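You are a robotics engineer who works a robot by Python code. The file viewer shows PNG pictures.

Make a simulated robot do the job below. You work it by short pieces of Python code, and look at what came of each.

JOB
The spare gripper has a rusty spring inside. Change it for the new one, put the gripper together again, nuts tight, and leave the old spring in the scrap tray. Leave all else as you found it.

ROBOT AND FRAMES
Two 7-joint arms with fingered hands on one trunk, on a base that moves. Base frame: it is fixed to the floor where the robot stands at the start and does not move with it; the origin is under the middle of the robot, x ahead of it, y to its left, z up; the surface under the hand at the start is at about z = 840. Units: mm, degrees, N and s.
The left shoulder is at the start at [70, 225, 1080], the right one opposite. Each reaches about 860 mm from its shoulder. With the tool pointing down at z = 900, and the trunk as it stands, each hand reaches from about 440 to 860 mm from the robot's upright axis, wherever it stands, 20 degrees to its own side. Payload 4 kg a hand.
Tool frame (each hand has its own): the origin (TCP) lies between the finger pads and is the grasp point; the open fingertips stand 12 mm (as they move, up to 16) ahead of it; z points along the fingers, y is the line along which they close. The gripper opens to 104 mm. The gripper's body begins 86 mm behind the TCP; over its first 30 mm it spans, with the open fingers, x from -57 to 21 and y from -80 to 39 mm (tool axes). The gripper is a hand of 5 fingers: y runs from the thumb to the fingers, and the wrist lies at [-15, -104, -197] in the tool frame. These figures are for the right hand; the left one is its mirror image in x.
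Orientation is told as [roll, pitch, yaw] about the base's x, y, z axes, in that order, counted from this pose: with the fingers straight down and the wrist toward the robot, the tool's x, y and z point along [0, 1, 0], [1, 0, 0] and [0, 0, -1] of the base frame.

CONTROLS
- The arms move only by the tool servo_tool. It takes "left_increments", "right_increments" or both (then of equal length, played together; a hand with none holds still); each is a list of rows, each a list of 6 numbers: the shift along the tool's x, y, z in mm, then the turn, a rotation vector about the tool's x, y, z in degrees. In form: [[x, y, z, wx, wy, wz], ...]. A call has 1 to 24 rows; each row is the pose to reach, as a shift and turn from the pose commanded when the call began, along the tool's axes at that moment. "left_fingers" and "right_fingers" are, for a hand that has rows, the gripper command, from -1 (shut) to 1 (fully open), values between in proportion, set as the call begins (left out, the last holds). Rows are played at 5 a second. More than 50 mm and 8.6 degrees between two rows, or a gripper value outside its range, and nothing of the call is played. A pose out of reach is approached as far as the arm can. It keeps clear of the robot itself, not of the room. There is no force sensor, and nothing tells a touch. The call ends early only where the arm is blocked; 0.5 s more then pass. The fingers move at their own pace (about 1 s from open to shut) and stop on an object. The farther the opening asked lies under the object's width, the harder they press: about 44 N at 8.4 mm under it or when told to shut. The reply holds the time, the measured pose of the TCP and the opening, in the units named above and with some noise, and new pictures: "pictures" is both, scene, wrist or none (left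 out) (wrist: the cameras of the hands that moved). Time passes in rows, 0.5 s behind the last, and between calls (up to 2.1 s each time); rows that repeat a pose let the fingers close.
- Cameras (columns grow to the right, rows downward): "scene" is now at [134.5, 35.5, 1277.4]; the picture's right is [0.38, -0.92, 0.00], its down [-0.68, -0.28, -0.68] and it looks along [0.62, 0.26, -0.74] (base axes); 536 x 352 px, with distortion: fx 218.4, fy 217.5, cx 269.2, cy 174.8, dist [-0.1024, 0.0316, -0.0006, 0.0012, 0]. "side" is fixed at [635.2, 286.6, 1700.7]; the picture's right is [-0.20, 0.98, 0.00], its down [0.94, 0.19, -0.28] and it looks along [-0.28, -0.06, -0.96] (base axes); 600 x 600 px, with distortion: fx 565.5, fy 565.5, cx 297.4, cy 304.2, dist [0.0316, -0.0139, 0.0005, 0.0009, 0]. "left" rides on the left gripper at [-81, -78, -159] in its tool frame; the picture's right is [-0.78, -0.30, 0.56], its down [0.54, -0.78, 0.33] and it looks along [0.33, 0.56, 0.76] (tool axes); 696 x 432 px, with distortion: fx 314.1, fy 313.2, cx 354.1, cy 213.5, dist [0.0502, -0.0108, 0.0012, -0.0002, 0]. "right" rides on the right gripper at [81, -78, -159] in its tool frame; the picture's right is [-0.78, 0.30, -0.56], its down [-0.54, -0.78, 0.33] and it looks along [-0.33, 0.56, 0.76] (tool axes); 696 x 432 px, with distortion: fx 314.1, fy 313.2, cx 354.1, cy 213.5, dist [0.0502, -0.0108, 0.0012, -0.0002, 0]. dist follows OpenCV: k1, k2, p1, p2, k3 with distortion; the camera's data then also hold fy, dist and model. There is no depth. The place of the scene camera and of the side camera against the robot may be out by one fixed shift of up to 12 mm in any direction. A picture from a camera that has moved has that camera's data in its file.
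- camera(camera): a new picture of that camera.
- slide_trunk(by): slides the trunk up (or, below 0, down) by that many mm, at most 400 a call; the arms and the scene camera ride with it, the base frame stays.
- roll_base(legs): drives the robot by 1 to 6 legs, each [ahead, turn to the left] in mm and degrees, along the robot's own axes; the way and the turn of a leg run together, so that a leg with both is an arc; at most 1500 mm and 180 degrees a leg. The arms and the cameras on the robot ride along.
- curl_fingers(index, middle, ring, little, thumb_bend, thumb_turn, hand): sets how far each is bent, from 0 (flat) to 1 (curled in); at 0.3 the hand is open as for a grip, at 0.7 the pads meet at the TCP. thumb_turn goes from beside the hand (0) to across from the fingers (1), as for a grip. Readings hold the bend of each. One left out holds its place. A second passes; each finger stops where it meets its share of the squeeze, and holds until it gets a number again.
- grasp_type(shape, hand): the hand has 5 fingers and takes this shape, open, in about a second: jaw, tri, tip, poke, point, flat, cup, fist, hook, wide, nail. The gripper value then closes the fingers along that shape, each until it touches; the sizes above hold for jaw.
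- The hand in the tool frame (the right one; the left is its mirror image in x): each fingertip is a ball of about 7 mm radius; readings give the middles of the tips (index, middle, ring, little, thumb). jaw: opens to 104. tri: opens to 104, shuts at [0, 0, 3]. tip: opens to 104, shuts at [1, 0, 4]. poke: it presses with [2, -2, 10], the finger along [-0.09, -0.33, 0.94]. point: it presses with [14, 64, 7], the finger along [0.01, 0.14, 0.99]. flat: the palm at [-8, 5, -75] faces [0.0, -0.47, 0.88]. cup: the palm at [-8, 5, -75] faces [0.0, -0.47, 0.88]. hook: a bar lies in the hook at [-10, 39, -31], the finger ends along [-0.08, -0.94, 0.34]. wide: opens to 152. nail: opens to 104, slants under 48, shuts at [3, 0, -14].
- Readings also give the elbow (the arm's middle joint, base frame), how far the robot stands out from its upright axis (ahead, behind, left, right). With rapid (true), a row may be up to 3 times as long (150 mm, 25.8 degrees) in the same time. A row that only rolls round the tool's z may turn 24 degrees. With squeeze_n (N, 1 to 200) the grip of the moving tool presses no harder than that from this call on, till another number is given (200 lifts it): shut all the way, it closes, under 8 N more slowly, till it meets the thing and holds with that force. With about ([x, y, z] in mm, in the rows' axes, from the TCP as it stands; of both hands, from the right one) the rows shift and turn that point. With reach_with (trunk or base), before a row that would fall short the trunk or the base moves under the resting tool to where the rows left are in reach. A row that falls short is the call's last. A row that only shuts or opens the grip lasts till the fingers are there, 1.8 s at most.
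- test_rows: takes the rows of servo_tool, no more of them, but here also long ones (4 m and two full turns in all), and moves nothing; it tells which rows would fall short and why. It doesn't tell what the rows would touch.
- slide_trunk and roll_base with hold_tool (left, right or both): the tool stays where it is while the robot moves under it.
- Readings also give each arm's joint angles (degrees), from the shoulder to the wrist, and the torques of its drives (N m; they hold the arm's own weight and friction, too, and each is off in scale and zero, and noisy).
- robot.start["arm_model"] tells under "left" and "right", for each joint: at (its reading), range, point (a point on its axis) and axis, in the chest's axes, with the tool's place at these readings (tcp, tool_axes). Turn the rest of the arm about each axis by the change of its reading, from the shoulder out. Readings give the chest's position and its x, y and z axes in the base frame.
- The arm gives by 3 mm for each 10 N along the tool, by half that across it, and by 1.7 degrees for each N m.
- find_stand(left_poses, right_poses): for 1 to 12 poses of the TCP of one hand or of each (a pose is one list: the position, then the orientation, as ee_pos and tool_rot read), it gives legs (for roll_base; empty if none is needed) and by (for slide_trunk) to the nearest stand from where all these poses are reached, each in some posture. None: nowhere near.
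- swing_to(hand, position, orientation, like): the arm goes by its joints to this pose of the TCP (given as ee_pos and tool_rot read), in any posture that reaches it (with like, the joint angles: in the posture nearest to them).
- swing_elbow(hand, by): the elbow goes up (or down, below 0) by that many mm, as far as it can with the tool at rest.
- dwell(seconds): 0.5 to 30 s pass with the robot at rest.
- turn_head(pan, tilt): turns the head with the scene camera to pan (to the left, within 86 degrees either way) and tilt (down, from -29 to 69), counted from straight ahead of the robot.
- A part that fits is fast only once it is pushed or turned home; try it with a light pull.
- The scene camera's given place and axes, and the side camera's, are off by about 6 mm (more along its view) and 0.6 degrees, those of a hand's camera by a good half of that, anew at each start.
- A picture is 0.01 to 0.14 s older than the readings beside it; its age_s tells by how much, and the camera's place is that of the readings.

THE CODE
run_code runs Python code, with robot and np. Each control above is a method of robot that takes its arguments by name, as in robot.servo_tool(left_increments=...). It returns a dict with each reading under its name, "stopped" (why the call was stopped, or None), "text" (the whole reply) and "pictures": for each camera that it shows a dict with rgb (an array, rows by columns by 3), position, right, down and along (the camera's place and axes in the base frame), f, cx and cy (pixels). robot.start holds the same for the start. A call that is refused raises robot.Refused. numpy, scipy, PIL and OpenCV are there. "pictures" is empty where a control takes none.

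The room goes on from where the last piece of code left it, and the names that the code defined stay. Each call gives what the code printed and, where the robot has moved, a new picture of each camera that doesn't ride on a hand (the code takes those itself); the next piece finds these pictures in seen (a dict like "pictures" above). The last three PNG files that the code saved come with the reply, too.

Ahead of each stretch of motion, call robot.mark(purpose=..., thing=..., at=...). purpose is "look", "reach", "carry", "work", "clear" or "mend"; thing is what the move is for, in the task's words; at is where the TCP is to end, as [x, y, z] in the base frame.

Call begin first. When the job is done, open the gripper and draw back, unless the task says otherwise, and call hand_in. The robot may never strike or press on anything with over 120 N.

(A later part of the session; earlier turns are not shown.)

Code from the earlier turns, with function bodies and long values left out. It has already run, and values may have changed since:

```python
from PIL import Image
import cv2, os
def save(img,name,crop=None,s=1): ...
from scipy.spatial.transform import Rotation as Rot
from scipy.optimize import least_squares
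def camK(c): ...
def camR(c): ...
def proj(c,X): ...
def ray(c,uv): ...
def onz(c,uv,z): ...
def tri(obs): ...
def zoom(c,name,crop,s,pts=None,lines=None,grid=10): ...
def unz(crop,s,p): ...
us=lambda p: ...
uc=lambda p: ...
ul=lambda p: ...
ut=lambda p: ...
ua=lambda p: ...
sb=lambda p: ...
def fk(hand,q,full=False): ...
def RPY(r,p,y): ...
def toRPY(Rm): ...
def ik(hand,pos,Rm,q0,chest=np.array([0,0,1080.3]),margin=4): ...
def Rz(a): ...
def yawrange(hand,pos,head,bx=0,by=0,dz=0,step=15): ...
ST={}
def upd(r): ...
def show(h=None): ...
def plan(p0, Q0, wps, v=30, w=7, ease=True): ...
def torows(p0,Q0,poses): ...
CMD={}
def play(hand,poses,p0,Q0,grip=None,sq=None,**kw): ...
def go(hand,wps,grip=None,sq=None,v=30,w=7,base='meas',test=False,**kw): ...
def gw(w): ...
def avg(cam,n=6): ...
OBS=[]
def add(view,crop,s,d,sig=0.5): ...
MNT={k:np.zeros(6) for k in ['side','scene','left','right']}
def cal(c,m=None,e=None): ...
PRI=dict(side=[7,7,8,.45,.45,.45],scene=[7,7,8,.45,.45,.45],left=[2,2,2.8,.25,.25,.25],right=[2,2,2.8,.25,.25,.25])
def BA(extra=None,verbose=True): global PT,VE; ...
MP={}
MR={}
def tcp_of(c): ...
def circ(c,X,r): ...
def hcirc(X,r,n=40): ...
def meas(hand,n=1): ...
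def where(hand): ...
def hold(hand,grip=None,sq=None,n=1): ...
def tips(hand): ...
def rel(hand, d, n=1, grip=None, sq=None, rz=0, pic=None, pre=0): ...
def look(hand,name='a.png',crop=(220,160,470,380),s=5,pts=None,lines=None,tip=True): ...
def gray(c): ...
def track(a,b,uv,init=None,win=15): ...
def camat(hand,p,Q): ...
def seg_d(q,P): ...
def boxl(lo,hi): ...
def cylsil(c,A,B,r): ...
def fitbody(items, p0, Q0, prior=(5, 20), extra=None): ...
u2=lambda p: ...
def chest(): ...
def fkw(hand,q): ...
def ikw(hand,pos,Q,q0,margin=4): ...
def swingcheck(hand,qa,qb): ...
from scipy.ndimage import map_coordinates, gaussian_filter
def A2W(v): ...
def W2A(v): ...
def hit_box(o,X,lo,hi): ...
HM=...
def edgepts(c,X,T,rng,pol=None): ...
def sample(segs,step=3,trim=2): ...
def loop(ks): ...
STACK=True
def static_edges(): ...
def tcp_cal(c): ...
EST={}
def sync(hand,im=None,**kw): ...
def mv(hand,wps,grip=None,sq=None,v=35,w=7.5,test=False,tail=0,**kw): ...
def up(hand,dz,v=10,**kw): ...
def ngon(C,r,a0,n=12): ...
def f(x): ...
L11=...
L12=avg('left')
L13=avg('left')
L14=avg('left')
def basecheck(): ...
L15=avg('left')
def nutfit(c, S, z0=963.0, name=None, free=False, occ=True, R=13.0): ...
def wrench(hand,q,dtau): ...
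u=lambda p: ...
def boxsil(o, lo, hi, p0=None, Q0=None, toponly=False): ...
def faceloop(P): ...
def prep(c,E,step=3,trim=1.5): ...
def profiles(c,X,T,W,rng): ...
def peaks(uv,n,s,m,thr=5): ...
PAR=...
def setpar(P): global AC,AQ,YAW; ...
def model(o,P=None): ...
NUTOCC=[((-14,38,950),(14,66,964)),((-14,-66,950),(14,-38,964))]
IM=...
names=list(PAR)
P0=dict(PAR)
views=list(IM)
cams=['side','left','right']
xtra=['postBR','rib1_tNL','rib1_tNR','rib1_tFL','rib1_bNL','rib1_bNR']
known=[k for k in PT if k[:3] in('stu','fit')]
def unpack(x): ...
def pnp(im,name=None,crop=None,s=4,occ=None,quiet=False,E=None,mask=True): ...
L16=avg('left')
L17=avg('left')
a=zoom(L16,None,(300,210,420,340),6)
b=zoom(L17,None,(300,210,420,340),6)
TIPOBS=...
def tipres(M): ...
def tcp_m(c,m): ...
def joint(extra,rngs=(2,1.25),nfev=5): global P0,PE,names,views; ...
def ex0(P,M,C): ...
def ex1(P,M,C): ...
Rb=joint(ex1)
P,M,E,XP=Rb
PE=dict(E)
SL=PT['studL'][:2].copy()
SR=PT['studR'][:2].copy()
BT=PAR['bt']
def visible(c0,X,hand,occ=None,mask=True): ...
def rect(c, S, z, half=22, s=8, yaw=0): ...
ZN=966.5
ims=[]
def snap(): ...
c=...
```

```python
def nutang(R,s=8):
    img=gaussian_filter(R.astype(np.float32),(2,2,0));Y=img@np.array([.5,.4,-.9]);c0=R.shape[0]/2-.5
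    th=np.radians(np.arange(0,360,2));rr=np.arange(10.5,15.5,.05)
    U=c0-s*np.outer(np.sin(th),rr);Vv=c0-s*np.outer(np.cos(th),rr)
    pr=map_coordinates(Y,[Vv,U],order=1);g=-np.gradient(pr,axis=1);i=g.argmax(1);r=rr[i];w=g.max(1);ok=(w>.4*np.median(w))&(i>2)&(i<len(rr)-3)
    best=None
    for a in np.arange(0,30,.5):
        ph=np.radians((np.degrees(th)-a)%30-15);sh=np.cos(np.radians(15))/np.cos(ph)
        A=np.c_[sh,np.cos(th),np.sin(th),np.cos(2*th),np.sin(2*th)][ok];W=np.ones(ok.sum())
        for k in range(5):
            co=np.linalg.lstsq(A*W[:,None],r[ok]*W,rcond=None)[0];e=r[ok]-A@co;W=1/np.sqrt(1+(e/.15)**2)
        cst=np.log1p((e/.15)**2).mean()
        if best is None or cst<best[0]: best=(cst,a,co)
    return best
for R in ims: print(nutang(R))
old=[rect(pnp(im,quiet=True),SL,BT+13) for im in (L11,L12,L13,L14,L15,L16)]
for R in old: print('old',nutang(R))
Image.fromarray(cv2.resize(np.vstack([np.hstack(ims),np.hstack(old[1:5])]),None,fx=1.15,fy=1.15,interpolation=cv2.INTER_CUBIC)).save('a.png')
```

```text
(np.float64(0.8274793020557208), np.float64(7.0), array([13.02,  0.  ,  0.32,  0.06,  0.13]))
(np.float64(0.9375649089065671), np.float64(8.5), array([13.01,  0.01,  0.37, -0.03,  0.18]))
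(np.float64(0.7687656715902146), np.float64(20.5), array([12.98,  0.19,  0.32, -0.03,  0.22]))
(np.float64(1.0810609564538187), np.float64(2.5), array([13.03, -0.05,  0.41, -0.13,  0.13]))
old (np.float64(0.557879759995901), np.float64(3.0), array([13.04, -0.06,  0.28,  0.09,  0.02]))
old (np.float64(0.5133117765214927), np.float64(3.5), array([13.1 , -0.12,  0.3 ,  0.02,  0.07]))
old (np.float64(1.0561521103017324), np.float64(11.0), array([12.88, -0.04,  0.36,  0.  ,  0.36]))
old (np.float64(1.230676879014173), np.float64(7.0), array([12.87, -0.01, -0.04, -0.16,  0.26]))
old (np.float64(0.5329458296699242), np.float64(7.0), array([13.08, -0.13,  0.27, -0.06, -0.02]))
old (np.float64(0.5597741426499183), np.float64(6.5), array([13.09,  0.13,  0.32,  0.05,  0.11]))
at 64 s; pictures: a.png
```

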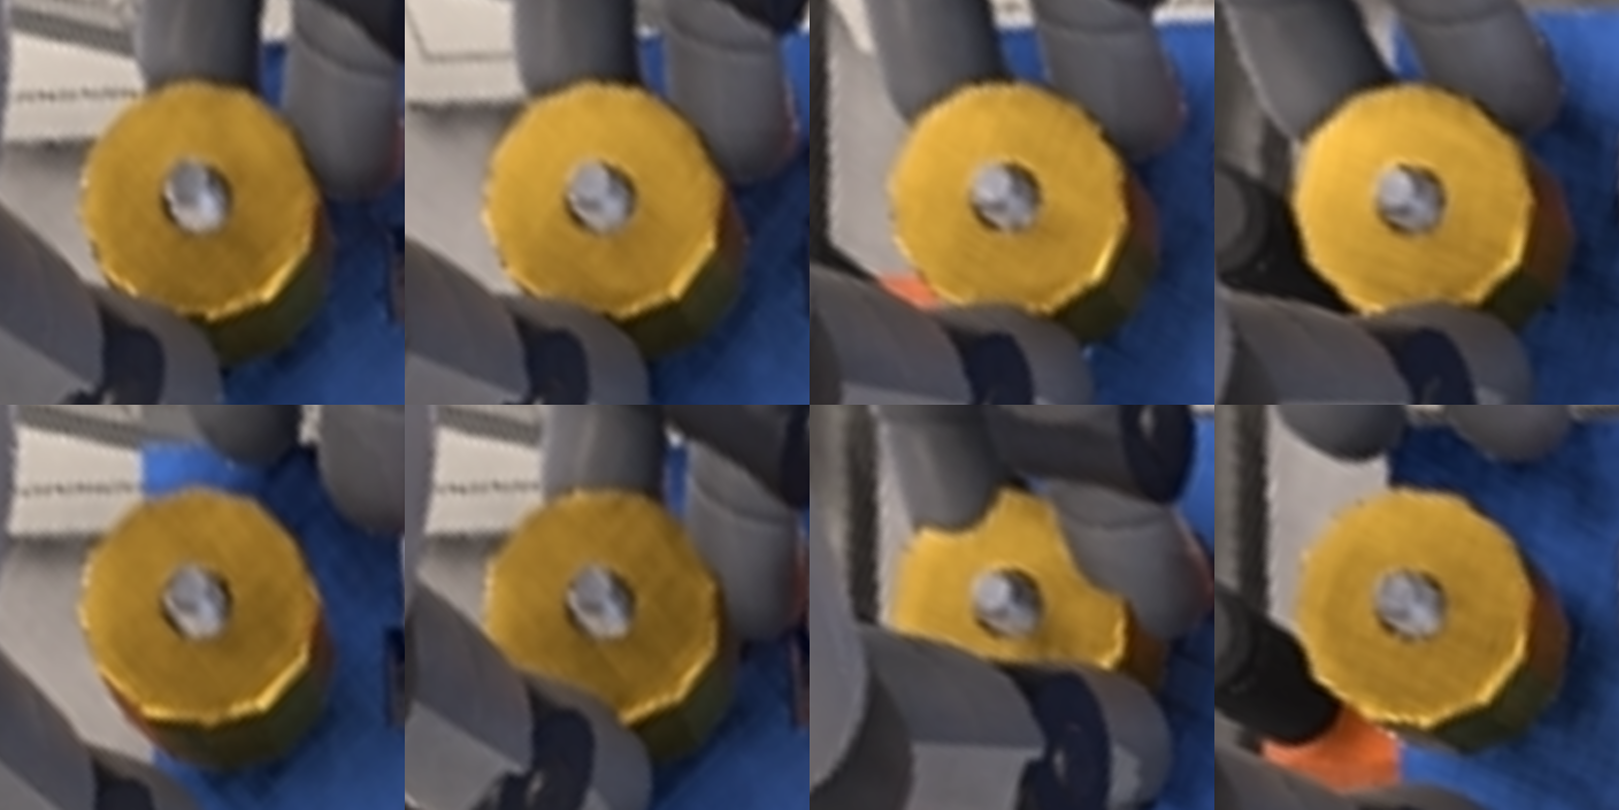

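```python
def nutstate(hand,S,z):
    im=avg(hand,4);c=pnp(im,quiet=True);p,Q=tcp_cal(c)
    for k in range(2):
        R=rect(c,S,z);cst,a,co=nutang(R);d=np.array(S)-c['position'][:2];off=co[1:3]@d/np.linalg.norm(d)
        z=z+off*(c['position'][2]-z)/np.linalg.norm(d)
    print('   tcp-stud',p-[*S,0],'yaw',toRPY(Q)[2].round(1),'nut ang',a,'top',round(z,2),'R',co[0].round(2),'off',co[1:3],'cost',round(cst,2),'w',ST[hand+'_grip_width']);ims.append(R);return z,p
def roll(hand,dyaw,step=12.5,grip=None,sq=None,pre=0,dz=0):
    p,Q=EST[hand];n=int(np.ceil(abs(dyaw)/step));poses=[(p,Q)]*pre+[(p+[0,0,dz*i/n],Q@Rot.from_euler('z',-dyaw*i/n,degrees=True).as_matrix()) for i in range(1,n+1)]
    r=play(hand,poses,p,Q,grip,sq);EST[hand]=CMD[hand];return r
ims=[]
EST['left']=(EST['left'][0]+[-1.5,0.3,-0.3],EST['left'][1])
mv('left',[((*SL,ZN+.5),RPY(0,0,52))],w=7.6);tips('left')
hold('left',gw(33));zt,p=nutstate('left',SL,BT+13.3)
for k in range(2):
    roll('left',-75);nutstate('left',SL,zt)
    hold('left',gw(17),10);tips('left')
    roll('left',75,dz=0);tips('left')
    hold('left',gw(33));zt,p=nutstate('left',SL,zt)
Image.fromarray(np.hstack(ims)).save('a.png')
```

```text
left est [504.67 363.5  967.  ] [-0.  0. 52.] meas-est [ 1.57 -1.07 -1.44] [-0.05 -0.28 -0.04] w 20.3 t 65.5
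tips [[-8.3, 16.6, 4.5], [9.5, 16.9, 2.8], [25.1, -3.9, -65.8], [36.9, -4.6, -71.0], [1.0, -16.5, 3.1]] w 20.3 tq [17.96, 1.36, 7.91, -0.62, -1.56, 0.01, 0.26]
   tcp-stud [  0.46   1.02 966.3 ] yaw 51.9 nut ang 13.0 top 966.51 R 13.07 off [-0.44 -0.06] cost 0.81 w 33.1
   tcp-stud [  0.53  -1.41 965.86] yaw -23.1 nut ang 13.0 top 966.59 R 13.04 off [-0.13  0.3 ] cost 0.49 w 33.1
tips [[-8.9, 16.4, 3.3], [8.9, 17.2, 3.2], [25.1, -6.8, -61.1], [35.2, -8.1, -65.6], [-0.5, -18.1, 1.6]] w 24.0 tq [17.26, 0.17, 10.14, 1.04, 0.0, 1.38, 0.16]
tips [[-9.6, 15.1, 3.2], [8.9, 17.2, 3.2], [25.0, -5.5, -65.5], [36.3, -4.2, -69.8], [-0.2, -17.2, 2.7]] w 20.2 tq [17.24, 2.5, 8.15, 0.23, -1.0, -0.34, 0.12]
   tcp-stud [  0.43   1.02 966.44] yaw 52.0 nut ang 26.5 top 966.85 R 13.06 off [-0.48 -0.09] cost 1.01 w 33.4
   tcp-stud [  1.44  -0.52 966.97] yaw -23.1 nut ang 24.5 top 966.78 R 13.08 off [-0.04  0.13] cost 0.54 w 34.1
tips [[-7.7, 16.5, 2.5], [9.4, 16.1, 3.2], [25.1, -7.0, -59.7], [35.7, -8.7, -65.3], [0.2, -17.3, 3.2]] w 21.6 tq [17.26, 0.31, 9.31, 1.58, -0.05, 1.47, 0.24]
tips [[-7.7, 16.5, 2.5], [9.4, 16.1, 3.2], [25.2, -4.9, -64.8], [36.8, -6.1, -70.6], [0.5, -16.9, 2.2]] w 21.5 tq [17.27, 1.22, 9.09, -0.37, -1.24, -0.12, 0.3]
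   tcp-stud [  0.17   0.64 967.54] yaw 52.2 nut ang 7.0 top 966.92 R 13.03 off [-0.5  -0.07] cost 0.81 w 34.6
at 79 s; pictures: scene, side, a.png
```

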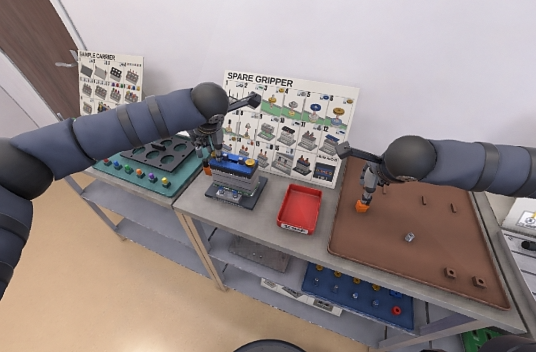

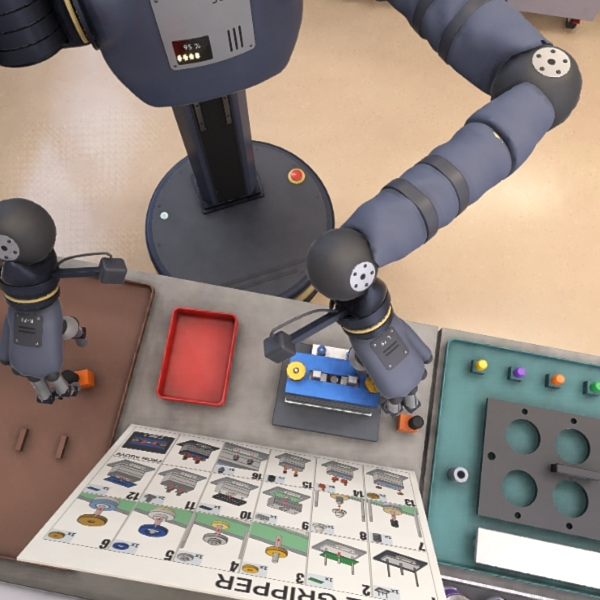

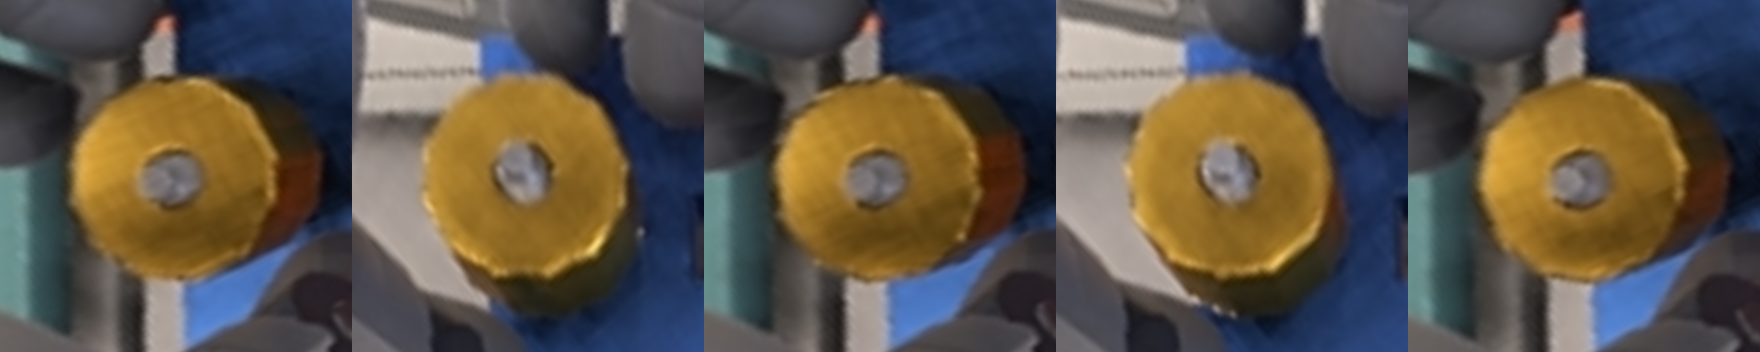

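```python
TURN={'L':243}
def unstroke(hand,S,key,y0,y1,zt,lift=2.5):
    roll(hand,y0-y1)
    hold(hand,gw(17),10)
    roll(hand,y1-y0,dz=lift);TURN[key]+=y1-y0-3
    z,p=nutstate(hand,S,zt+.5);print('   total',TURN[key],'rise',round(z-zt,2),ST[hand+'_fingertips'][0],ST[hand+'_joint torques'])
    return z
ims=[]
z=unstroke('left',SL,'L',-23,52,zt)
Image.fromarray(np.hstack(ims)).save('a.png')
```

```text
tcp-stud [  0.4    0.22 968.11] yaw 52.1 nut ang 13.0 top 967.3 R 12.84 off [-0.21 -0.03] cost 1.1 w 21.2
   total 315 rise 0.38 [-8.1, 15.8, 2.9] [17.76, 0.4, 8.58, 0.14, -1.13, 0.15, 0.27]
at 84 s; pictures: scene, side, a.png
```

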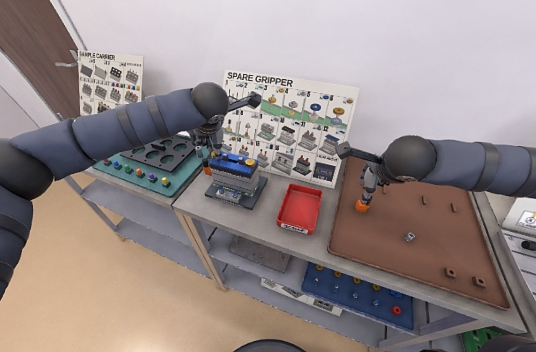

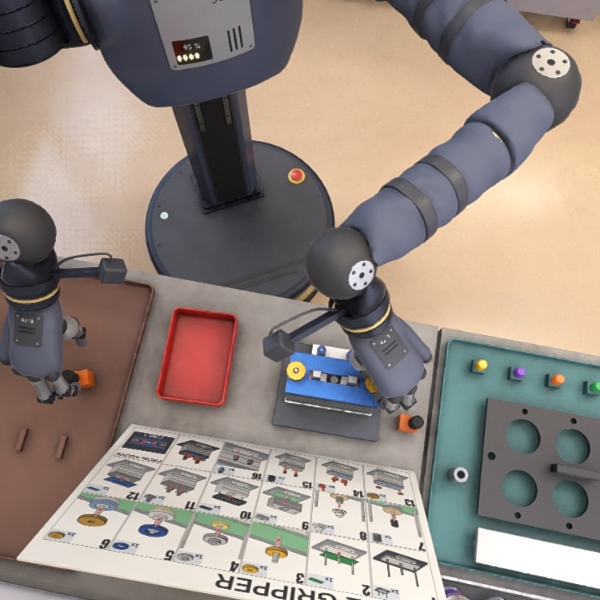

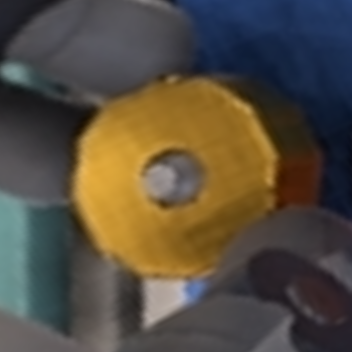

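```python
def unloop(hand,S,key,y0,y1,z,n,lift=2.5):
    for k in range(n):
        roll(hand,y0-y1,grip=gw(33),pre=1,dz=-lift+.2)
        roll(hand,y1-y0,grip=gw(17),sq=10,pre=1,dz=lift);TURN[key]+=y1-y0-3
        z2,p=nutstate(hand,S,z+.3);print('   total',TURN[key],'rise',round(z2-z,2),ST[hand+'_fingertips'][0],ST[hand+'_joint torques'],ST['time_s'])
        d=z2-z;z=z2
        if d>1.0 or ST['stopped']: break
    return z
ims=[]
z=unloop('left',SL,'L',-23,52,z,5)
Image.fromarray(np.hstack(ims)).save('a.png')
```

```text
tcp-stud [  0.56   0.94 967.8 ] yaw 52.1 nut ang 29.0 top 967.58 R 12.87 off [-0.31 -0.04] cost 1.01 w 18.0
   total 387 rise 0.28 [-8.5, 14.9, 3.9] [19.17, 1.56, 9.39, 0.25, -1.16, -0.03, 0.22] 89.4
   tcp-stud [  0.29   0.81 968.45] yaw 52.0 nut ang 9.0 top 967.84 R 12.87 off [-0.31 -0.06] cost 1.11 w 18.2
   total 459 rise 0.26 [-8.6, 14.9, 4.4] [19.37, 1.61, 9.36, -0.75, -1.48, -0.11, 0.17] 94.6
   tcp-stud [  0.46   0.36 968.49] yaw 51.8 nut ang 13.5 top 967.83 R 12.82 off [-0.27 -0.07] cost 1.05 w 20.7
   total 531 rise -0.01 [-8.9, 14.4, 3.9] [19.83, 0.92, 9.89, -0.66, -1.59, -0.02, 0.13] 100.0
   tcp-stud [  0.34   0.02 968.86] yaw 52.3 nut ang 29.0 top 968.19 R 12.84 off [-0.24 -0.05] cost 1.11 w 20.4
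   total 603 rise 0.36 [-8.7, 15.4, 4.3] [19.26, 1.04, 9.93, -0.91, -1.37, -0.11, 0.08] 105.4
   tcp-stud [  0.06   0.66 969.67] yaw 52.1 nut ang 9.0 top 968.24 R 12.77 off [-0.49 -0.05] cost 1.36 w 18.9
   total 675 rise 0.05 [-8.7, 15.1, 4.4] [17.87, 0.78, 9.78, -0.22, -1.0, -0.14, 0.21] 110.8
at 111 s; pictures: scene, side, a.png
```

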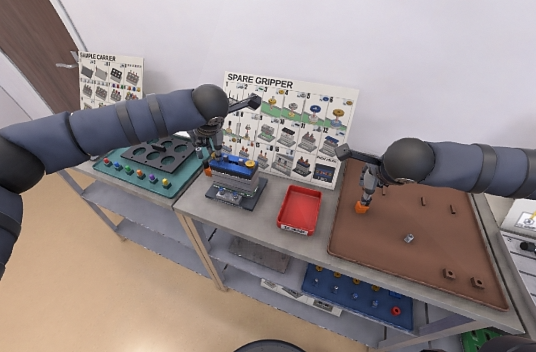

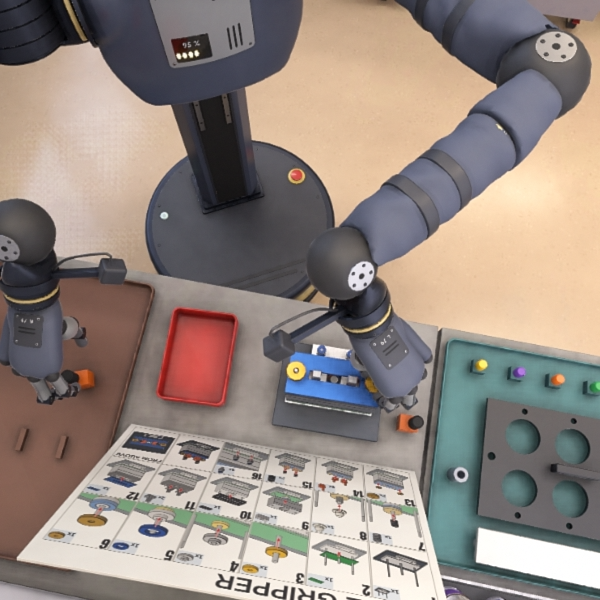

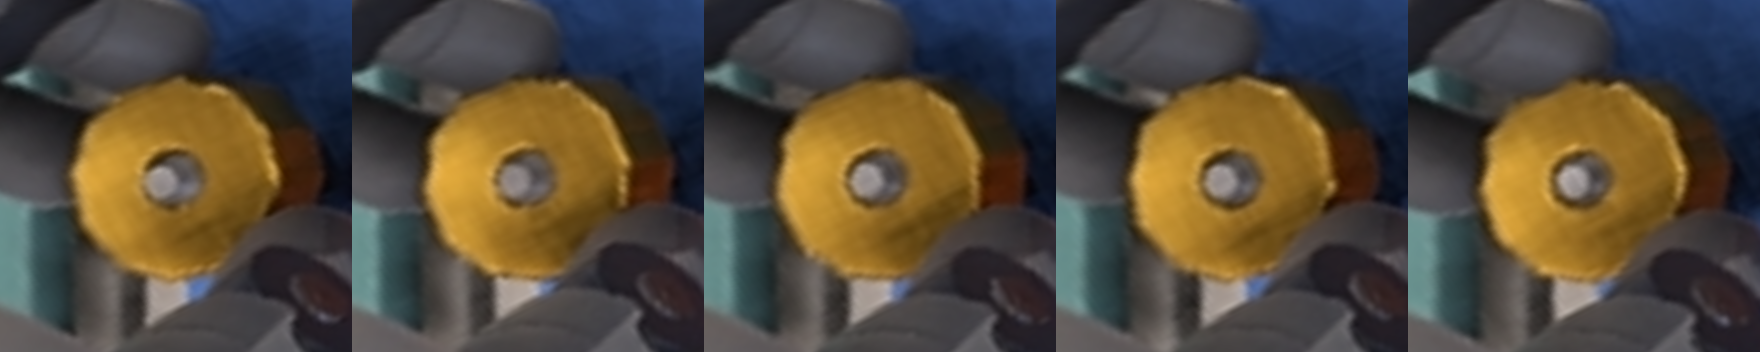

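```python
ims=[]
z=unloop('left',SL,'L',-23,52,z,6)
Image.fromarray(np.hstack(ims[-5:])).save('a.png')
```

```text
tcp-stud [  0.15   0.59 968.68] yaw 52.1 nut ang 13.0 top 968.42 R 12.93 off [-0.51 -0.08] cost 1.02 w 20.3
   total 747 rise 0.18 [-9.4, 15.2, 3.8] [18.91, 0.12, 9.47, -0.6, -1.52, 0.12, 0.29] 116.0
   tcp-stud [  0.28   0.8  969.63] yaw 52.1 nut ang 27.0 top 969.01 R 12.77 off [-0.25 -0.02] cost 1.27 w 20.7
   total 819 rise 0.59 [-8.6, 15.9, 2.6] [17.96, 1.99, 9.35, -1.42, -1.44, -0.07, 0.32] 121.4
   tcp-stud [ -0.6    0.48 969.46] yaw 51.8 nut ang 6.5 top 968.88 R 12.83 off [-0.31 -0.04] cost 1.09 w 20.7
   total 891 rise -0.13 [-9.2, 16.1, 3.9] [18.04, 1.92, 9.08, -0.98, -1.49, -0.07, 0.25] 126.7
   tcp-stud [  0.3    0.72 970.26] yaw 52.2 nut ang 11.0 top 969.01 R 12.77 off [-0.42 -0.06] cost 1.14 w 19.0
   total 963 rise 0.13 [-9.1, 14.9, 3.2] [17.71, -0.13, 9.22, -0.52, -0.69, 0.2, 0.13] 131.9
   tcp-stud [  0.33   0.41 970.12] yaw 52.1 nut ang 23.5 top 969.26 R 12.82 off [-0.33 -0.04] cost 1.22 w 20.5
   total 1035 rise 0.25 [-8.7, 15.3, 3.9] [17.6, 0.48, 9.22, -0.96, -0.74, -0.23, 0.17] 137.2
   tcp-stud [  0.59   0.76 970.47] yaw 52.0 nut ang 3.0 top 969.49 R 12.82 off [-0.29 -0.04] cost 1.35 w 18.7
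   total 1107 rise 0.23 [-9.3, 15.5, 4.2] [18.87, 0.81, 9.91, -2.02, -1.46, -0.04, 0.26] 142.2
at 142 s; pictures: scene, side, a.png
```

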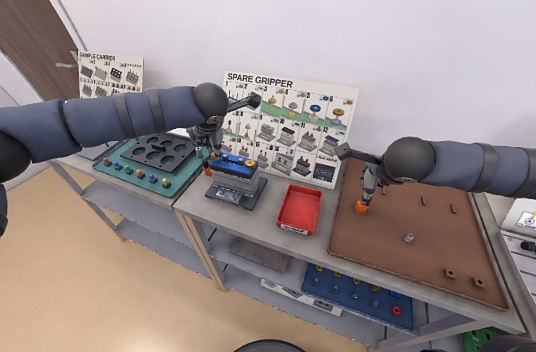

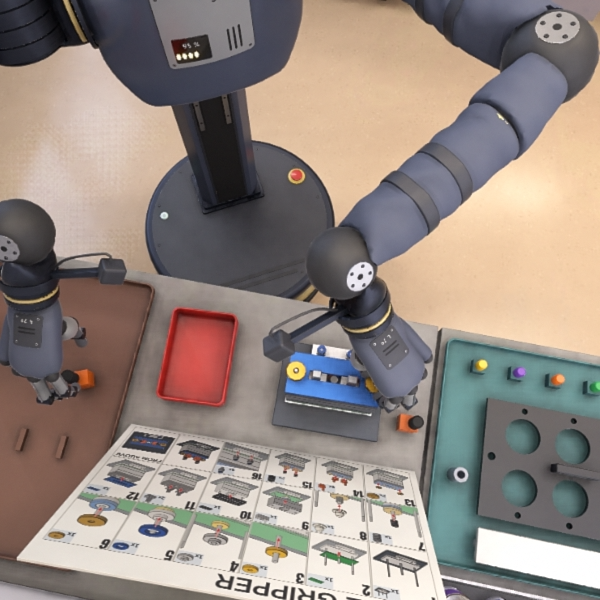

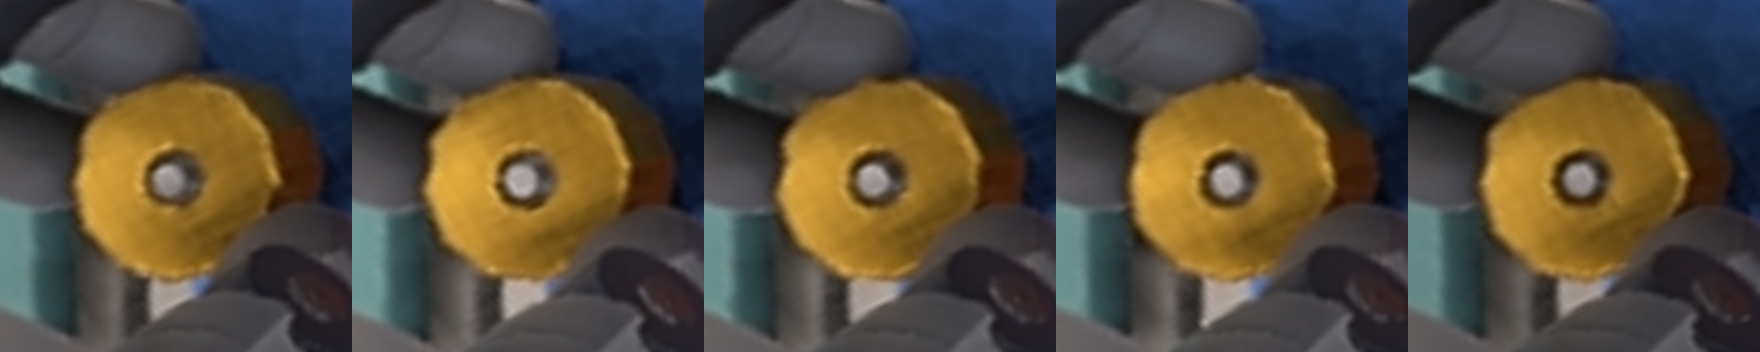

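```python
show('left')
robot.mark(purpose='work',thing='left nut, spin it with one finger',at=[float(SL[0]+8),float(SL[1]),978])
p,Q=EST['left']
hold('left',gw(33));ims=[];zt,pp=nutstate('left',SL,z)
mv('left',[((*SL,985),RPY(0,0,45),10),((*SL,998),RPY(0,0,20))],w=8)
r=upd(robot.grasp_type(shape='poke',hand='left'));tips('left')
L18=look('left',crop=(260,170,460,380),s=5);c=sync('left',L18)
```

```text
left pos [506.1, 364.0, 970.2] rot [-0.3, 0.0, 52.0] w 18.7 tri q [101.2, 19.6, -100.6, 89.0, 63.4, -84.6, 94.0]
t 142.2 stopped None
   tcp-stud [  0.41   0.95 971.77] yaw 52.0 nut ang 3.5 top 969.31 R 13.03 off [-0.47 -0.08] cost 0.68 w 32.1
left est [504.67 363.5  998.  ] [ 0.  0. 20.] meas-est [ 1.93  1.48 -0.91] [-0.13 -0.03  0.04] w 32.2 t 145.4
tips [[-2.2, -2.4, 2.4], [9.7, -4.7, -42.8], [24.9, -7.2, -49.4], [38.5, -9.2, -55.6], [-15.2, 4.6, -35.1]] w 0.1 tq [16.46, 0.42, 9.35, -0.51, -0.62, 0.46, 0.11]
pnp left n 292 / 299 med|res| 0.08 d [-1.29 -0.19 -0.04 -0.01  0.01  0.01]
  sync left [505.45 364.51 997.06] [-0.12 -0.04 20.03] asm [  0.81  53.04 997.06]
at 147 s; pictures: scene, side, a.png
```

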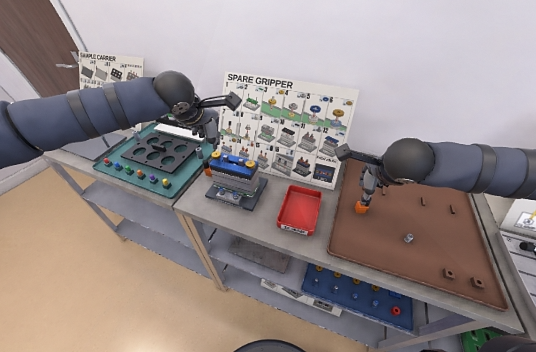

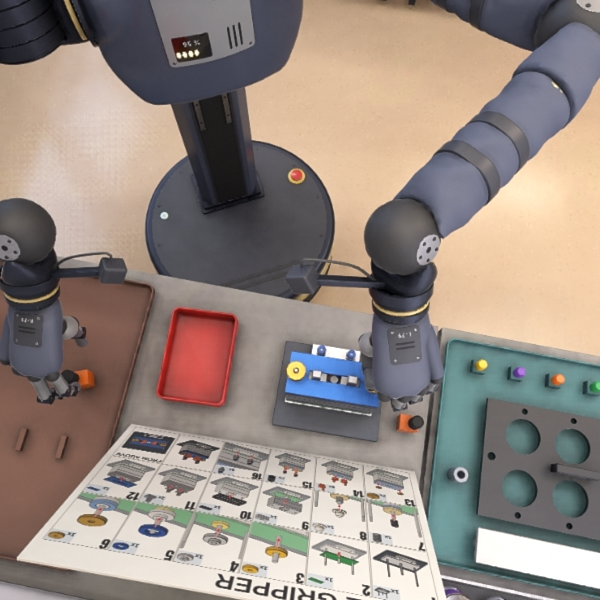

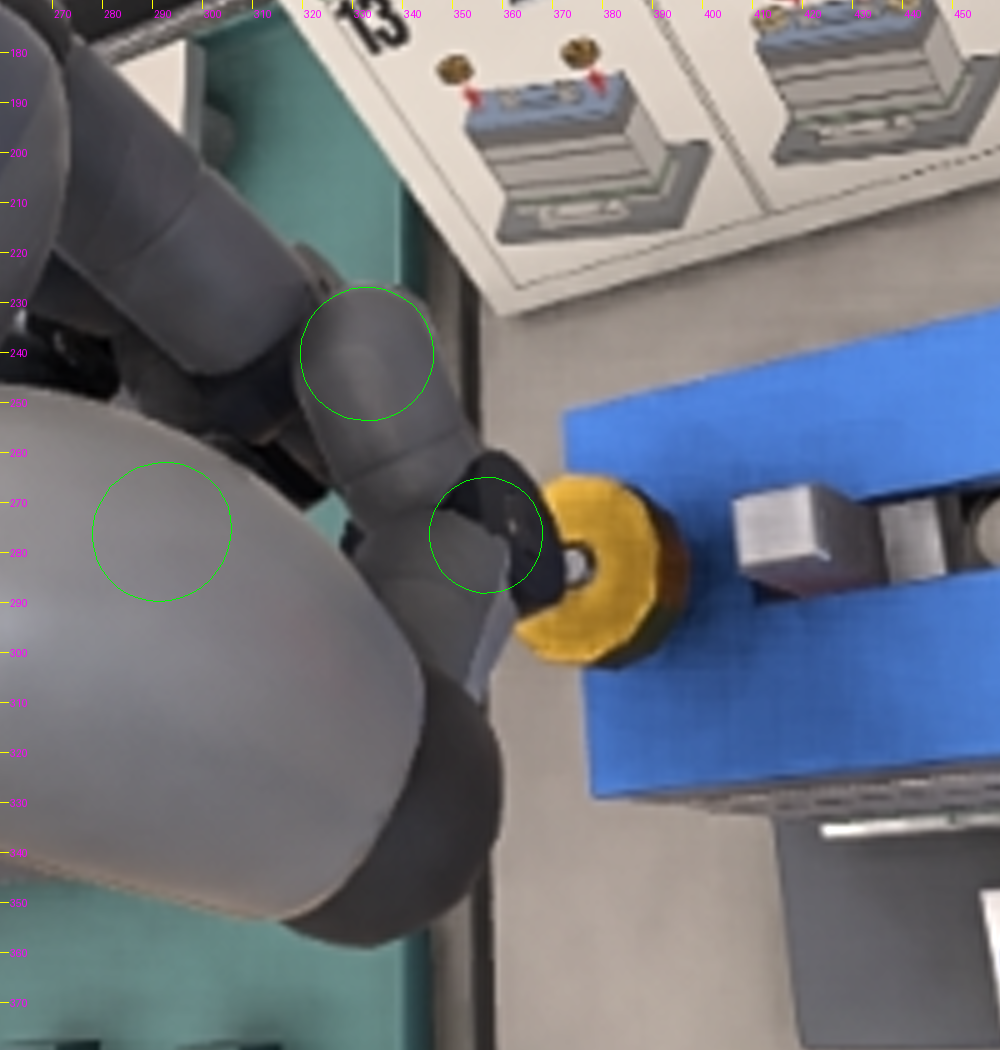

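```python
TIPP=np.array([-2.2,-2.4,2.4])
def crankpose(S,ztop,b,Q,r=8.8,press=3.5):
    return np.array([S[0]+r*np.cos(np.radians(b)),S[1]+r*np.sin(np.radians(b)),ztop+7-press])-Q@TIPP
def crank(hand,S,ztop,b0,turns,n=12,pitch=1.0,**kw):
    p,Q=EST[hand];N=int(round(abs(turns)*n));sg=np.sign(turns)
    poses=[(crankpose(S,ztop+sg*pitch*i/n,b0+sg*360*i/n,Q,**kw),Q) for i in range(1,N+1)]
    r=play(hand,poses,p,Q);EST[hand]=CMD[hand];return r
def topview(hand,S,z):
    im=avg(hand,4);c=pnp(im,quiet=True);p,Q=tcp_cal(c);tp=p+Q@np.array(ST[hand+'_fingertips'][0])
    print('  tip-stud',tp-[*S,0],'tq',ST[hand+'_joint torques'],'t',ST['time_s'])
    u=proj(c,[*S,z])[0]
    ims.append(np.array(zoom(c,None,(u[0]-35,u[1]-35,u[0]+35,u[1]+35),8,lines=[hcirc([*S,z],12.8),hcirc([*S,PAR['sz']],2)],grid=0))[:552,:552]);return c
Q=RPY(0,0,20);ims=[]
mv('left',[(crankpose(SL,zt+8,110,Q),Q,12),(crankpose(SL,zt,110,Q),Q,3)]);tips('left')
c1=topview('left',SL,zt)
crank('left',SL,zt,110,2);tips('left')
c2=topview('left',SL,zt)
Image.fromarray(np.hstack(ims)).save('a.png')
```

```text
left est [503.17 374.66 975.21] [ 0.  0. 20.] meas-est [3.32 0.06 6.05] [-0.22 -0.45 -0.07] w 0.1 t 148.4
tips [[-1.5, -0.4, 3.2], [8.8, -3.5, -47.0], [25.6, -6.9, -55.1], [37.6, -8.1, -61.6], [-6.3, -3.2, -41.6]] w 0.1 tq [11.33, 0.31, 5.8, 0.57, 0.21, 0.01, 0.08]
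  tip-stud [  0.7    8.91 977.48] tq [11.33, 0.31, 5.8, 0.57, 0.21, 0.01, 0.08] t 148.4
tips [[-1.9, 3.3, 3.2], [8.8, -3.5, -47.0], [25.6, -6.9, -55.1], [37.6, -8.1, -61.6], [-5.7, -4.0, -41.0]] w 0.1 tq [13.75, 1.55, 6.66, -0.33, -0.33, -0.35, 0.01]
  tip-stud [  2.99   7.99 978.17] tq [13.75, 1.55, 6.66, -0.33, -0.33, -0.35, 0.01] t 153.7
at 154 s; pictures: scene, side, a.png
```

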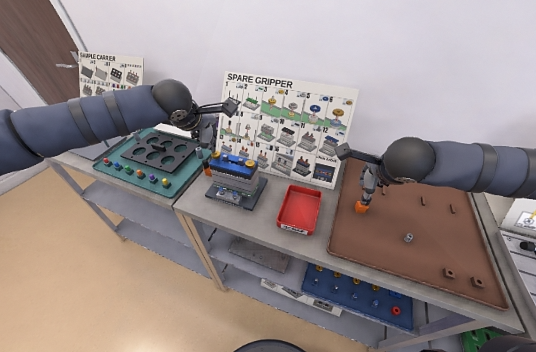

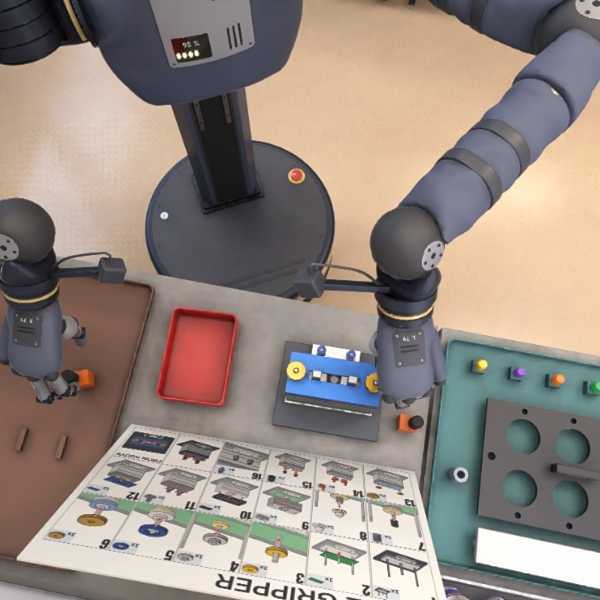

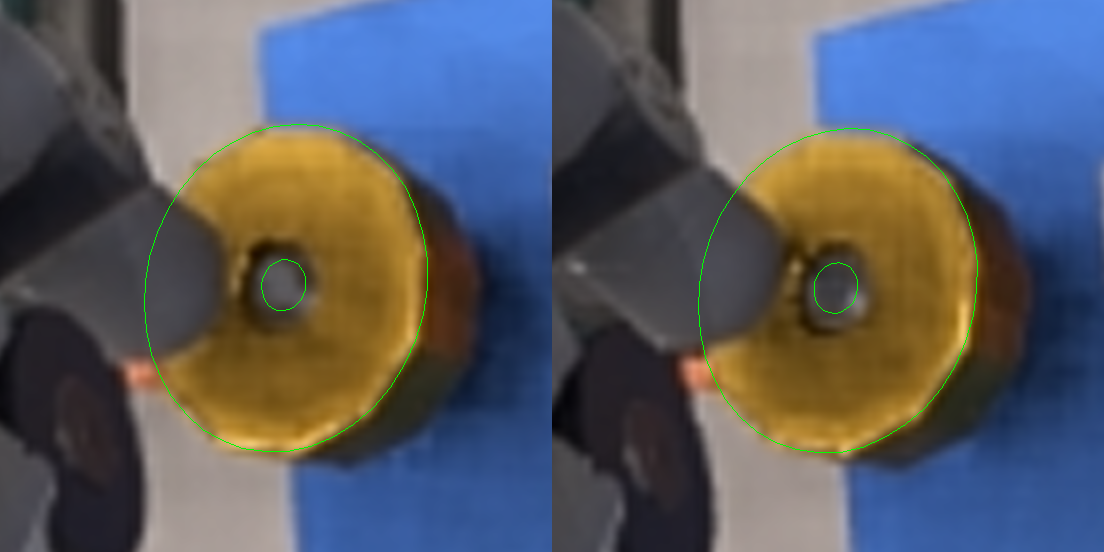

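```python
def rimpose(S,z,b,r,Q): return np.array([S[0]+r*np.cos(np.radians(b)),S[1]+r*np.sin(np.radians(b)),z])-Q@TIPP
p,Q=EST['left'];ims=[]
zc=zt-4.5
wps=[(p+[0,0,9],Q,9),(rimpose(SL,zt+11,-38,27,Q),Q,18),(rimpose(SL,zc,-38,27,Q),Q,6)]
mv('left',wps);c=topview('left',SL,zt);tips('left')
p,Q=EST['left']
poses=[(rimpose(SL,zc,-40,21,Q),Q),(rimpose(SL,zc,-40,16,Q),Q)]+[(rimpose(SL,zc,b,15.5,Q),Q) for b in np.arange(-25,111,15)]
play('left',poses,p,Q);EST['left']=CMD['left'];tips('left')
c=topview('left',SL,zt);print(nutang(rect(c,SL,zt)))
Image.fromarray(np.hstack(ims)).save('a.png')
```

```text
left est [527.45 349.76 967.21] [ 0.  0. 20.] meas-est [1.85 0.72 1.25] [ 0.18  0.18 -0.1 ] w 0.1 t 155.4
  tip-stud [ 24.63 -16.16 964.26] tq [16.47, -0.14, 8.81, -0.59, -0.61, 0.57, 0.16] t 155.4
tips [[-3.0, 0.0, 3.3], [8.8, -3.5, -47.0], [25.6, -6.9, -55.1], [37.6, -8.1, -61.6], [-5.7, -4.0, -41.0]] w 0.1 tq [16.47, -0.14, 8.81, -0.59, -0.61, 0.57, 0.16]
tips [[-1.8, 2.2, 3.7], [8.8, -3.5, -47.0], [25.6, -6.9, -55.1], [37.6, -8.1, -61.6], [-5.7, -4.0, -41.0]] w 0.1 tq [15.42, -1.59, 8.95, 1.39, 0.4, 0.74, 0.15]
  tip-stud [  0.21  18.81 964.03] tq [15.42, -1.59, 8.95, 1.39, 0.4, 0.74, 0.15] t 158.2
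(np.float64(0.9510931549084376), np.float64(17.5), array([13.02, -0.18,  0.  ,  0.04,  0.02]))
at 159 s; pictures: scene, side, a.png
```

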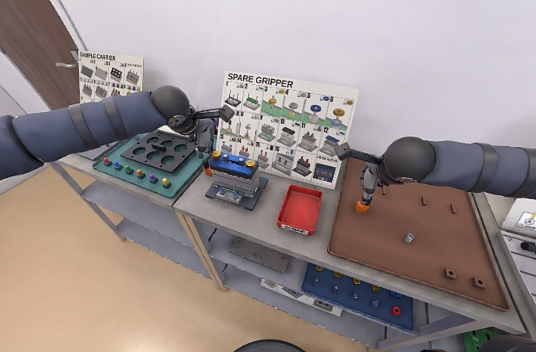

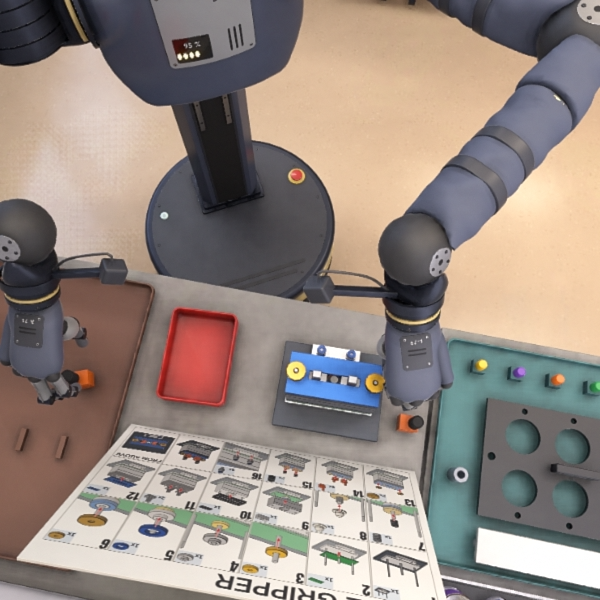

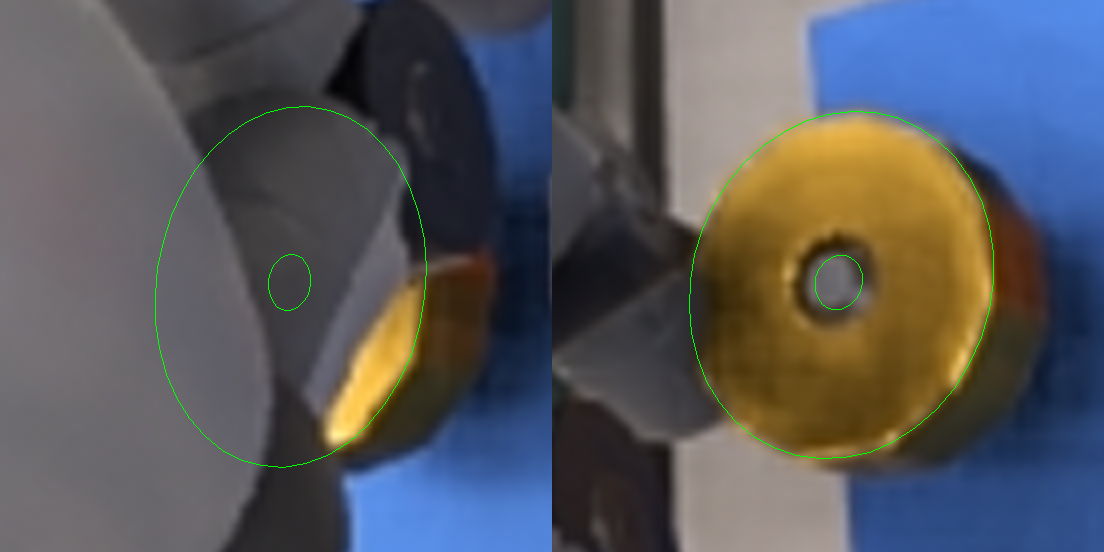

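```python
ims=[]
for b in (118,126,134):
    p,Q=EST['left'];play('left',[(rimpose(SL,zc,b,15.5,Q),Q)],p,Q);EST['left']=CMD['left']
    c=topview('left',SL,zt);print(b,nutang(rect(c,SL,zt)))
Image.fromarray(np.hstack(ims)).save('a.png')
```

```text
tip-stud [ -5.17  17.65 964.3 ] tq [16.12, -2.79, 9.84, 2.26, 0.56, 1.45, 0.3] t 159.2
118 (np.float64(0.8915201061842791), np.float64(29.0), array([13.04, -0.15, -0.03,  0.04,  0.  ]))
  tip-stud [ -5.51  17.94 964.65] tq [15.58, -2.15, 9.44, 2.5, 0.3, 1.17, 0.27] t 159.9
126 (np.float64(0.6191356615169639), np.float64(0.5), array([13.06, -0.08, -0.02,  0.05,  0.01]))
  tip-stud [-12.98  12.85 965.75] tq [14.81, -3.31, 10.23, 1.96, 0.02, 1.49, 0.41] t 160.6
134 (np.float64(1.463112261352758), np.float64(23.0), array([12.9 ,  0.03,  0.01,  0.1 ,  0.14]))
at 161 s; pictures: scene, side, a.png
```

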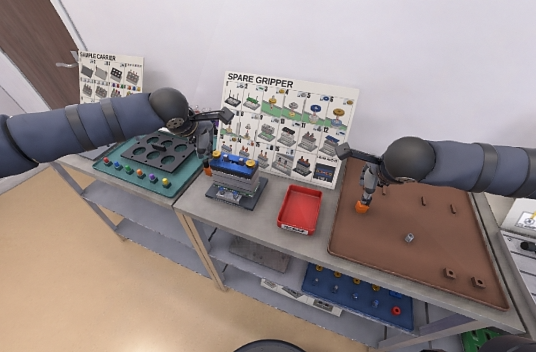

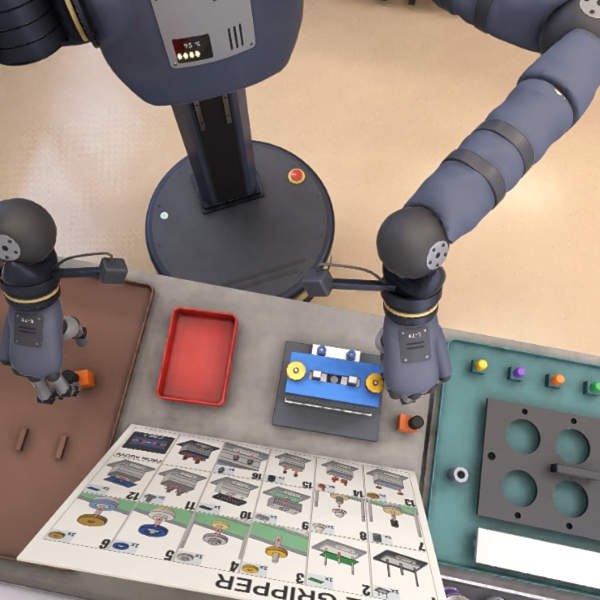

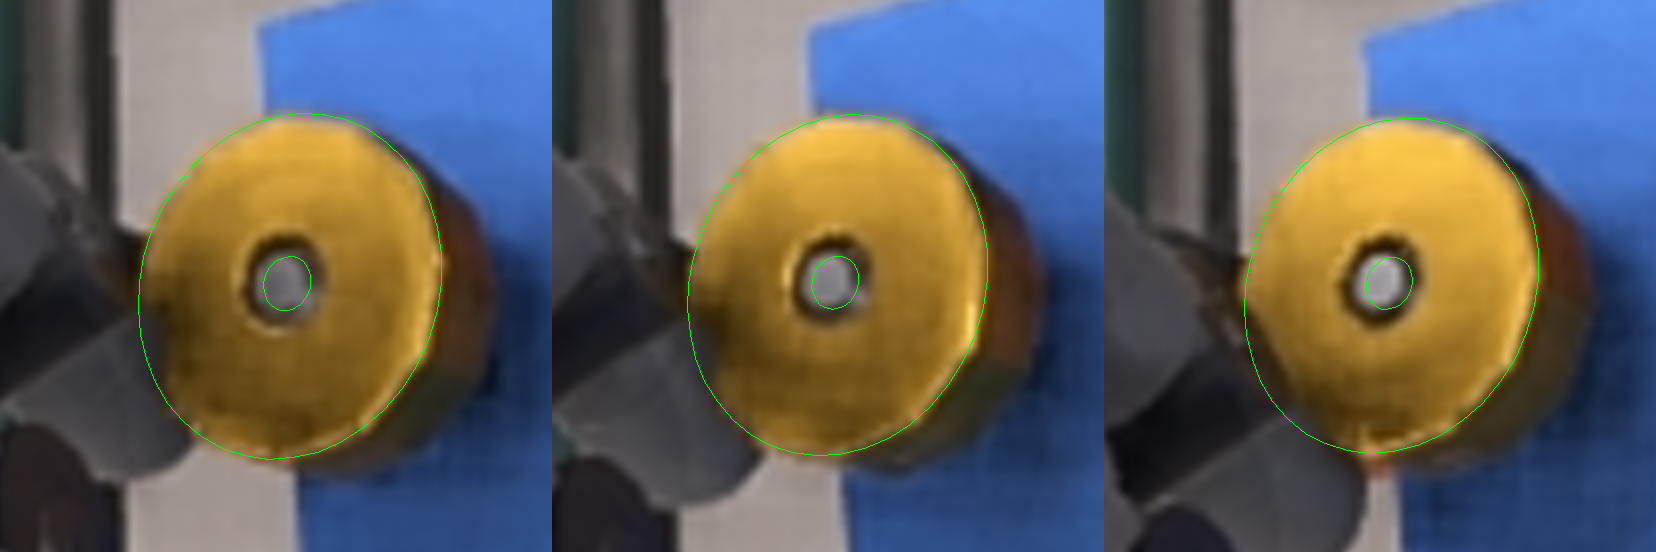

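```python
robot.mark(purpose='reach',thing='left nut',at=[*map(float,SL),969])
p,Q=EST['left']
mv('left',[(rimpose(SL,zc+1,134,27,Q),Q,12),(rimpose(SL,zt+14,134,24,Q),Q,18),((*SL,992),RPY(0,0,14))])
upd(robot.grasp_type(shape='tri',hand='left'))
L19=avg('left');sync('left',L19)
mv('left',[((*SL,980),RPY(0,0,8),6),((*SL,969.5),RPY(0,0,2),4)],grip=gw(35),tail=1)
ims=[];z,p=nutstate('left',SL,zt);L20=avg('left')
```

```text
left est [504.67 363.5  992.  ] [ 0.  0. 14.] meas-est [ 0.71 -2.85 -0.25] [ 0.1   0.18 -0.32] w 0.1 t 161.8
pnp left n 295 / 295 med|res| 0.09 d [-0.88  0.42  0.98 -0.02  0.05 -0.01]
  sync left [504.27 361.32 991.05] [ 0.    0.09 13.88] asm [ -0.48  49.89 991.05]
left est [504.67 363.5  969.5 ] [0. 0. 2.] meas-est [-0.55  1.5   1.31] [0.08 0.22 0.26] w 36.8 t 164.4
   tcp-stud [ -0.22   1.5  970.67] yaw 2.2 nut ang 23.0 top 969.47 R 13.0 off [-0.19  0.17] cost 0.53 w 36.8
at 164 s; pictures: scene, side
```

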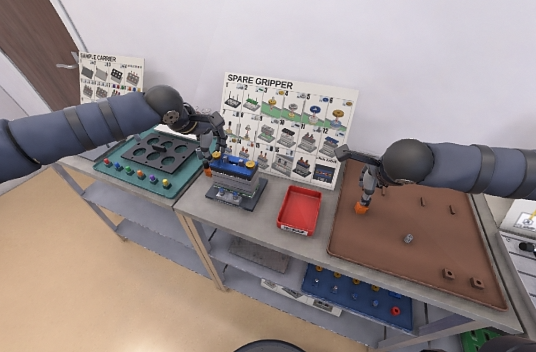

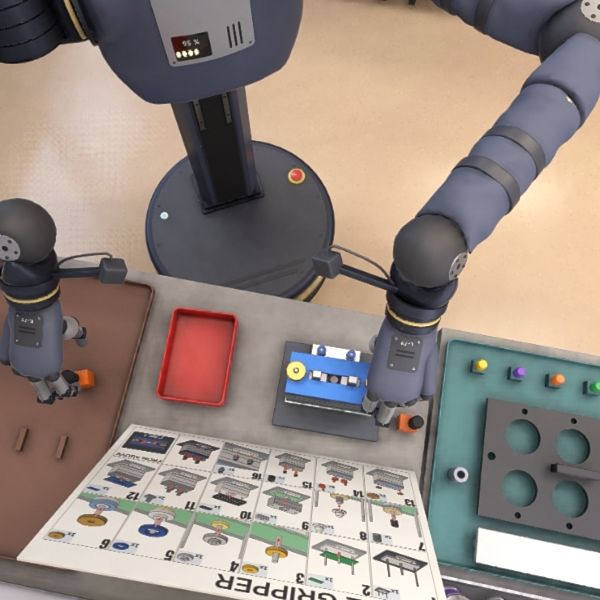

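```python
robot.mark(purpose='work',thing='left nut',at=[*map(float,SL),975])
sync('left',L20)
mv('left',[((*SL,970.0),RPY(0,0,2))])
hold('left',gw(17),10);tips('left');ims=[];nutstate('left',SL,z);L21=avg('left')
roll('left',12,step=4,dz=4);tips('left');nutstate('left',SL,z+1.5)
Image.fromarray(np.hstack(ims)).save('a.png')
```

```text
pnp left n 212 / 212 med|res| 0.1 d [-0.07 -0.14  0.62 -0.01 -0.02 -0.01]
  sync left [504.46 365.01 970.64] [0.06 0.2  2.25] asm [ -0.16  53.57 970.64]
left est [504.67 363.5  970.  ] [-0.  0.  2.] meas-est [0.31 0.56 0.52] [ 0.36 -0.24 -0.18] w 34.8 t 164.9
tips [[-7.4, 17.4, 3.7], [9.4, 15.7, 3.4], [25.4, -6.5, -64.1], [35.9, -6.7, -69.4], [-0.4, -17.1, 2.2]] w 22.1 tq [17.07, -0.54, 10.55, -0.95, -0.72, 1.36, 0.25]
   tcp-stud [  0.35   0.43 970.17] yaw 1.8 nut ang 23.0 top 969.2 R 12.95 off [-0.14  0.12] cost 0.99 w 22.1
tips [[-8.7, 15.7, 2.7], [9.4, 15.7, 3.4], [25.1, -4.0, -66.2], [37.7, -5.4, -71.0], [-0.3, -17.8, 3.5]] w 21.3 tq [19.71, -0.39, 11.98, -0.77, -1.45, 1.43, 0.42]
   tcp-stud [  0.54   0.19 971.77] yaw 13.8 nut ang 29.5 top 969.45 R 12.83 off [-0.27  0.13] cost 1.41 w 21.3
at 168 s; pictures: scene, side, a.png
```

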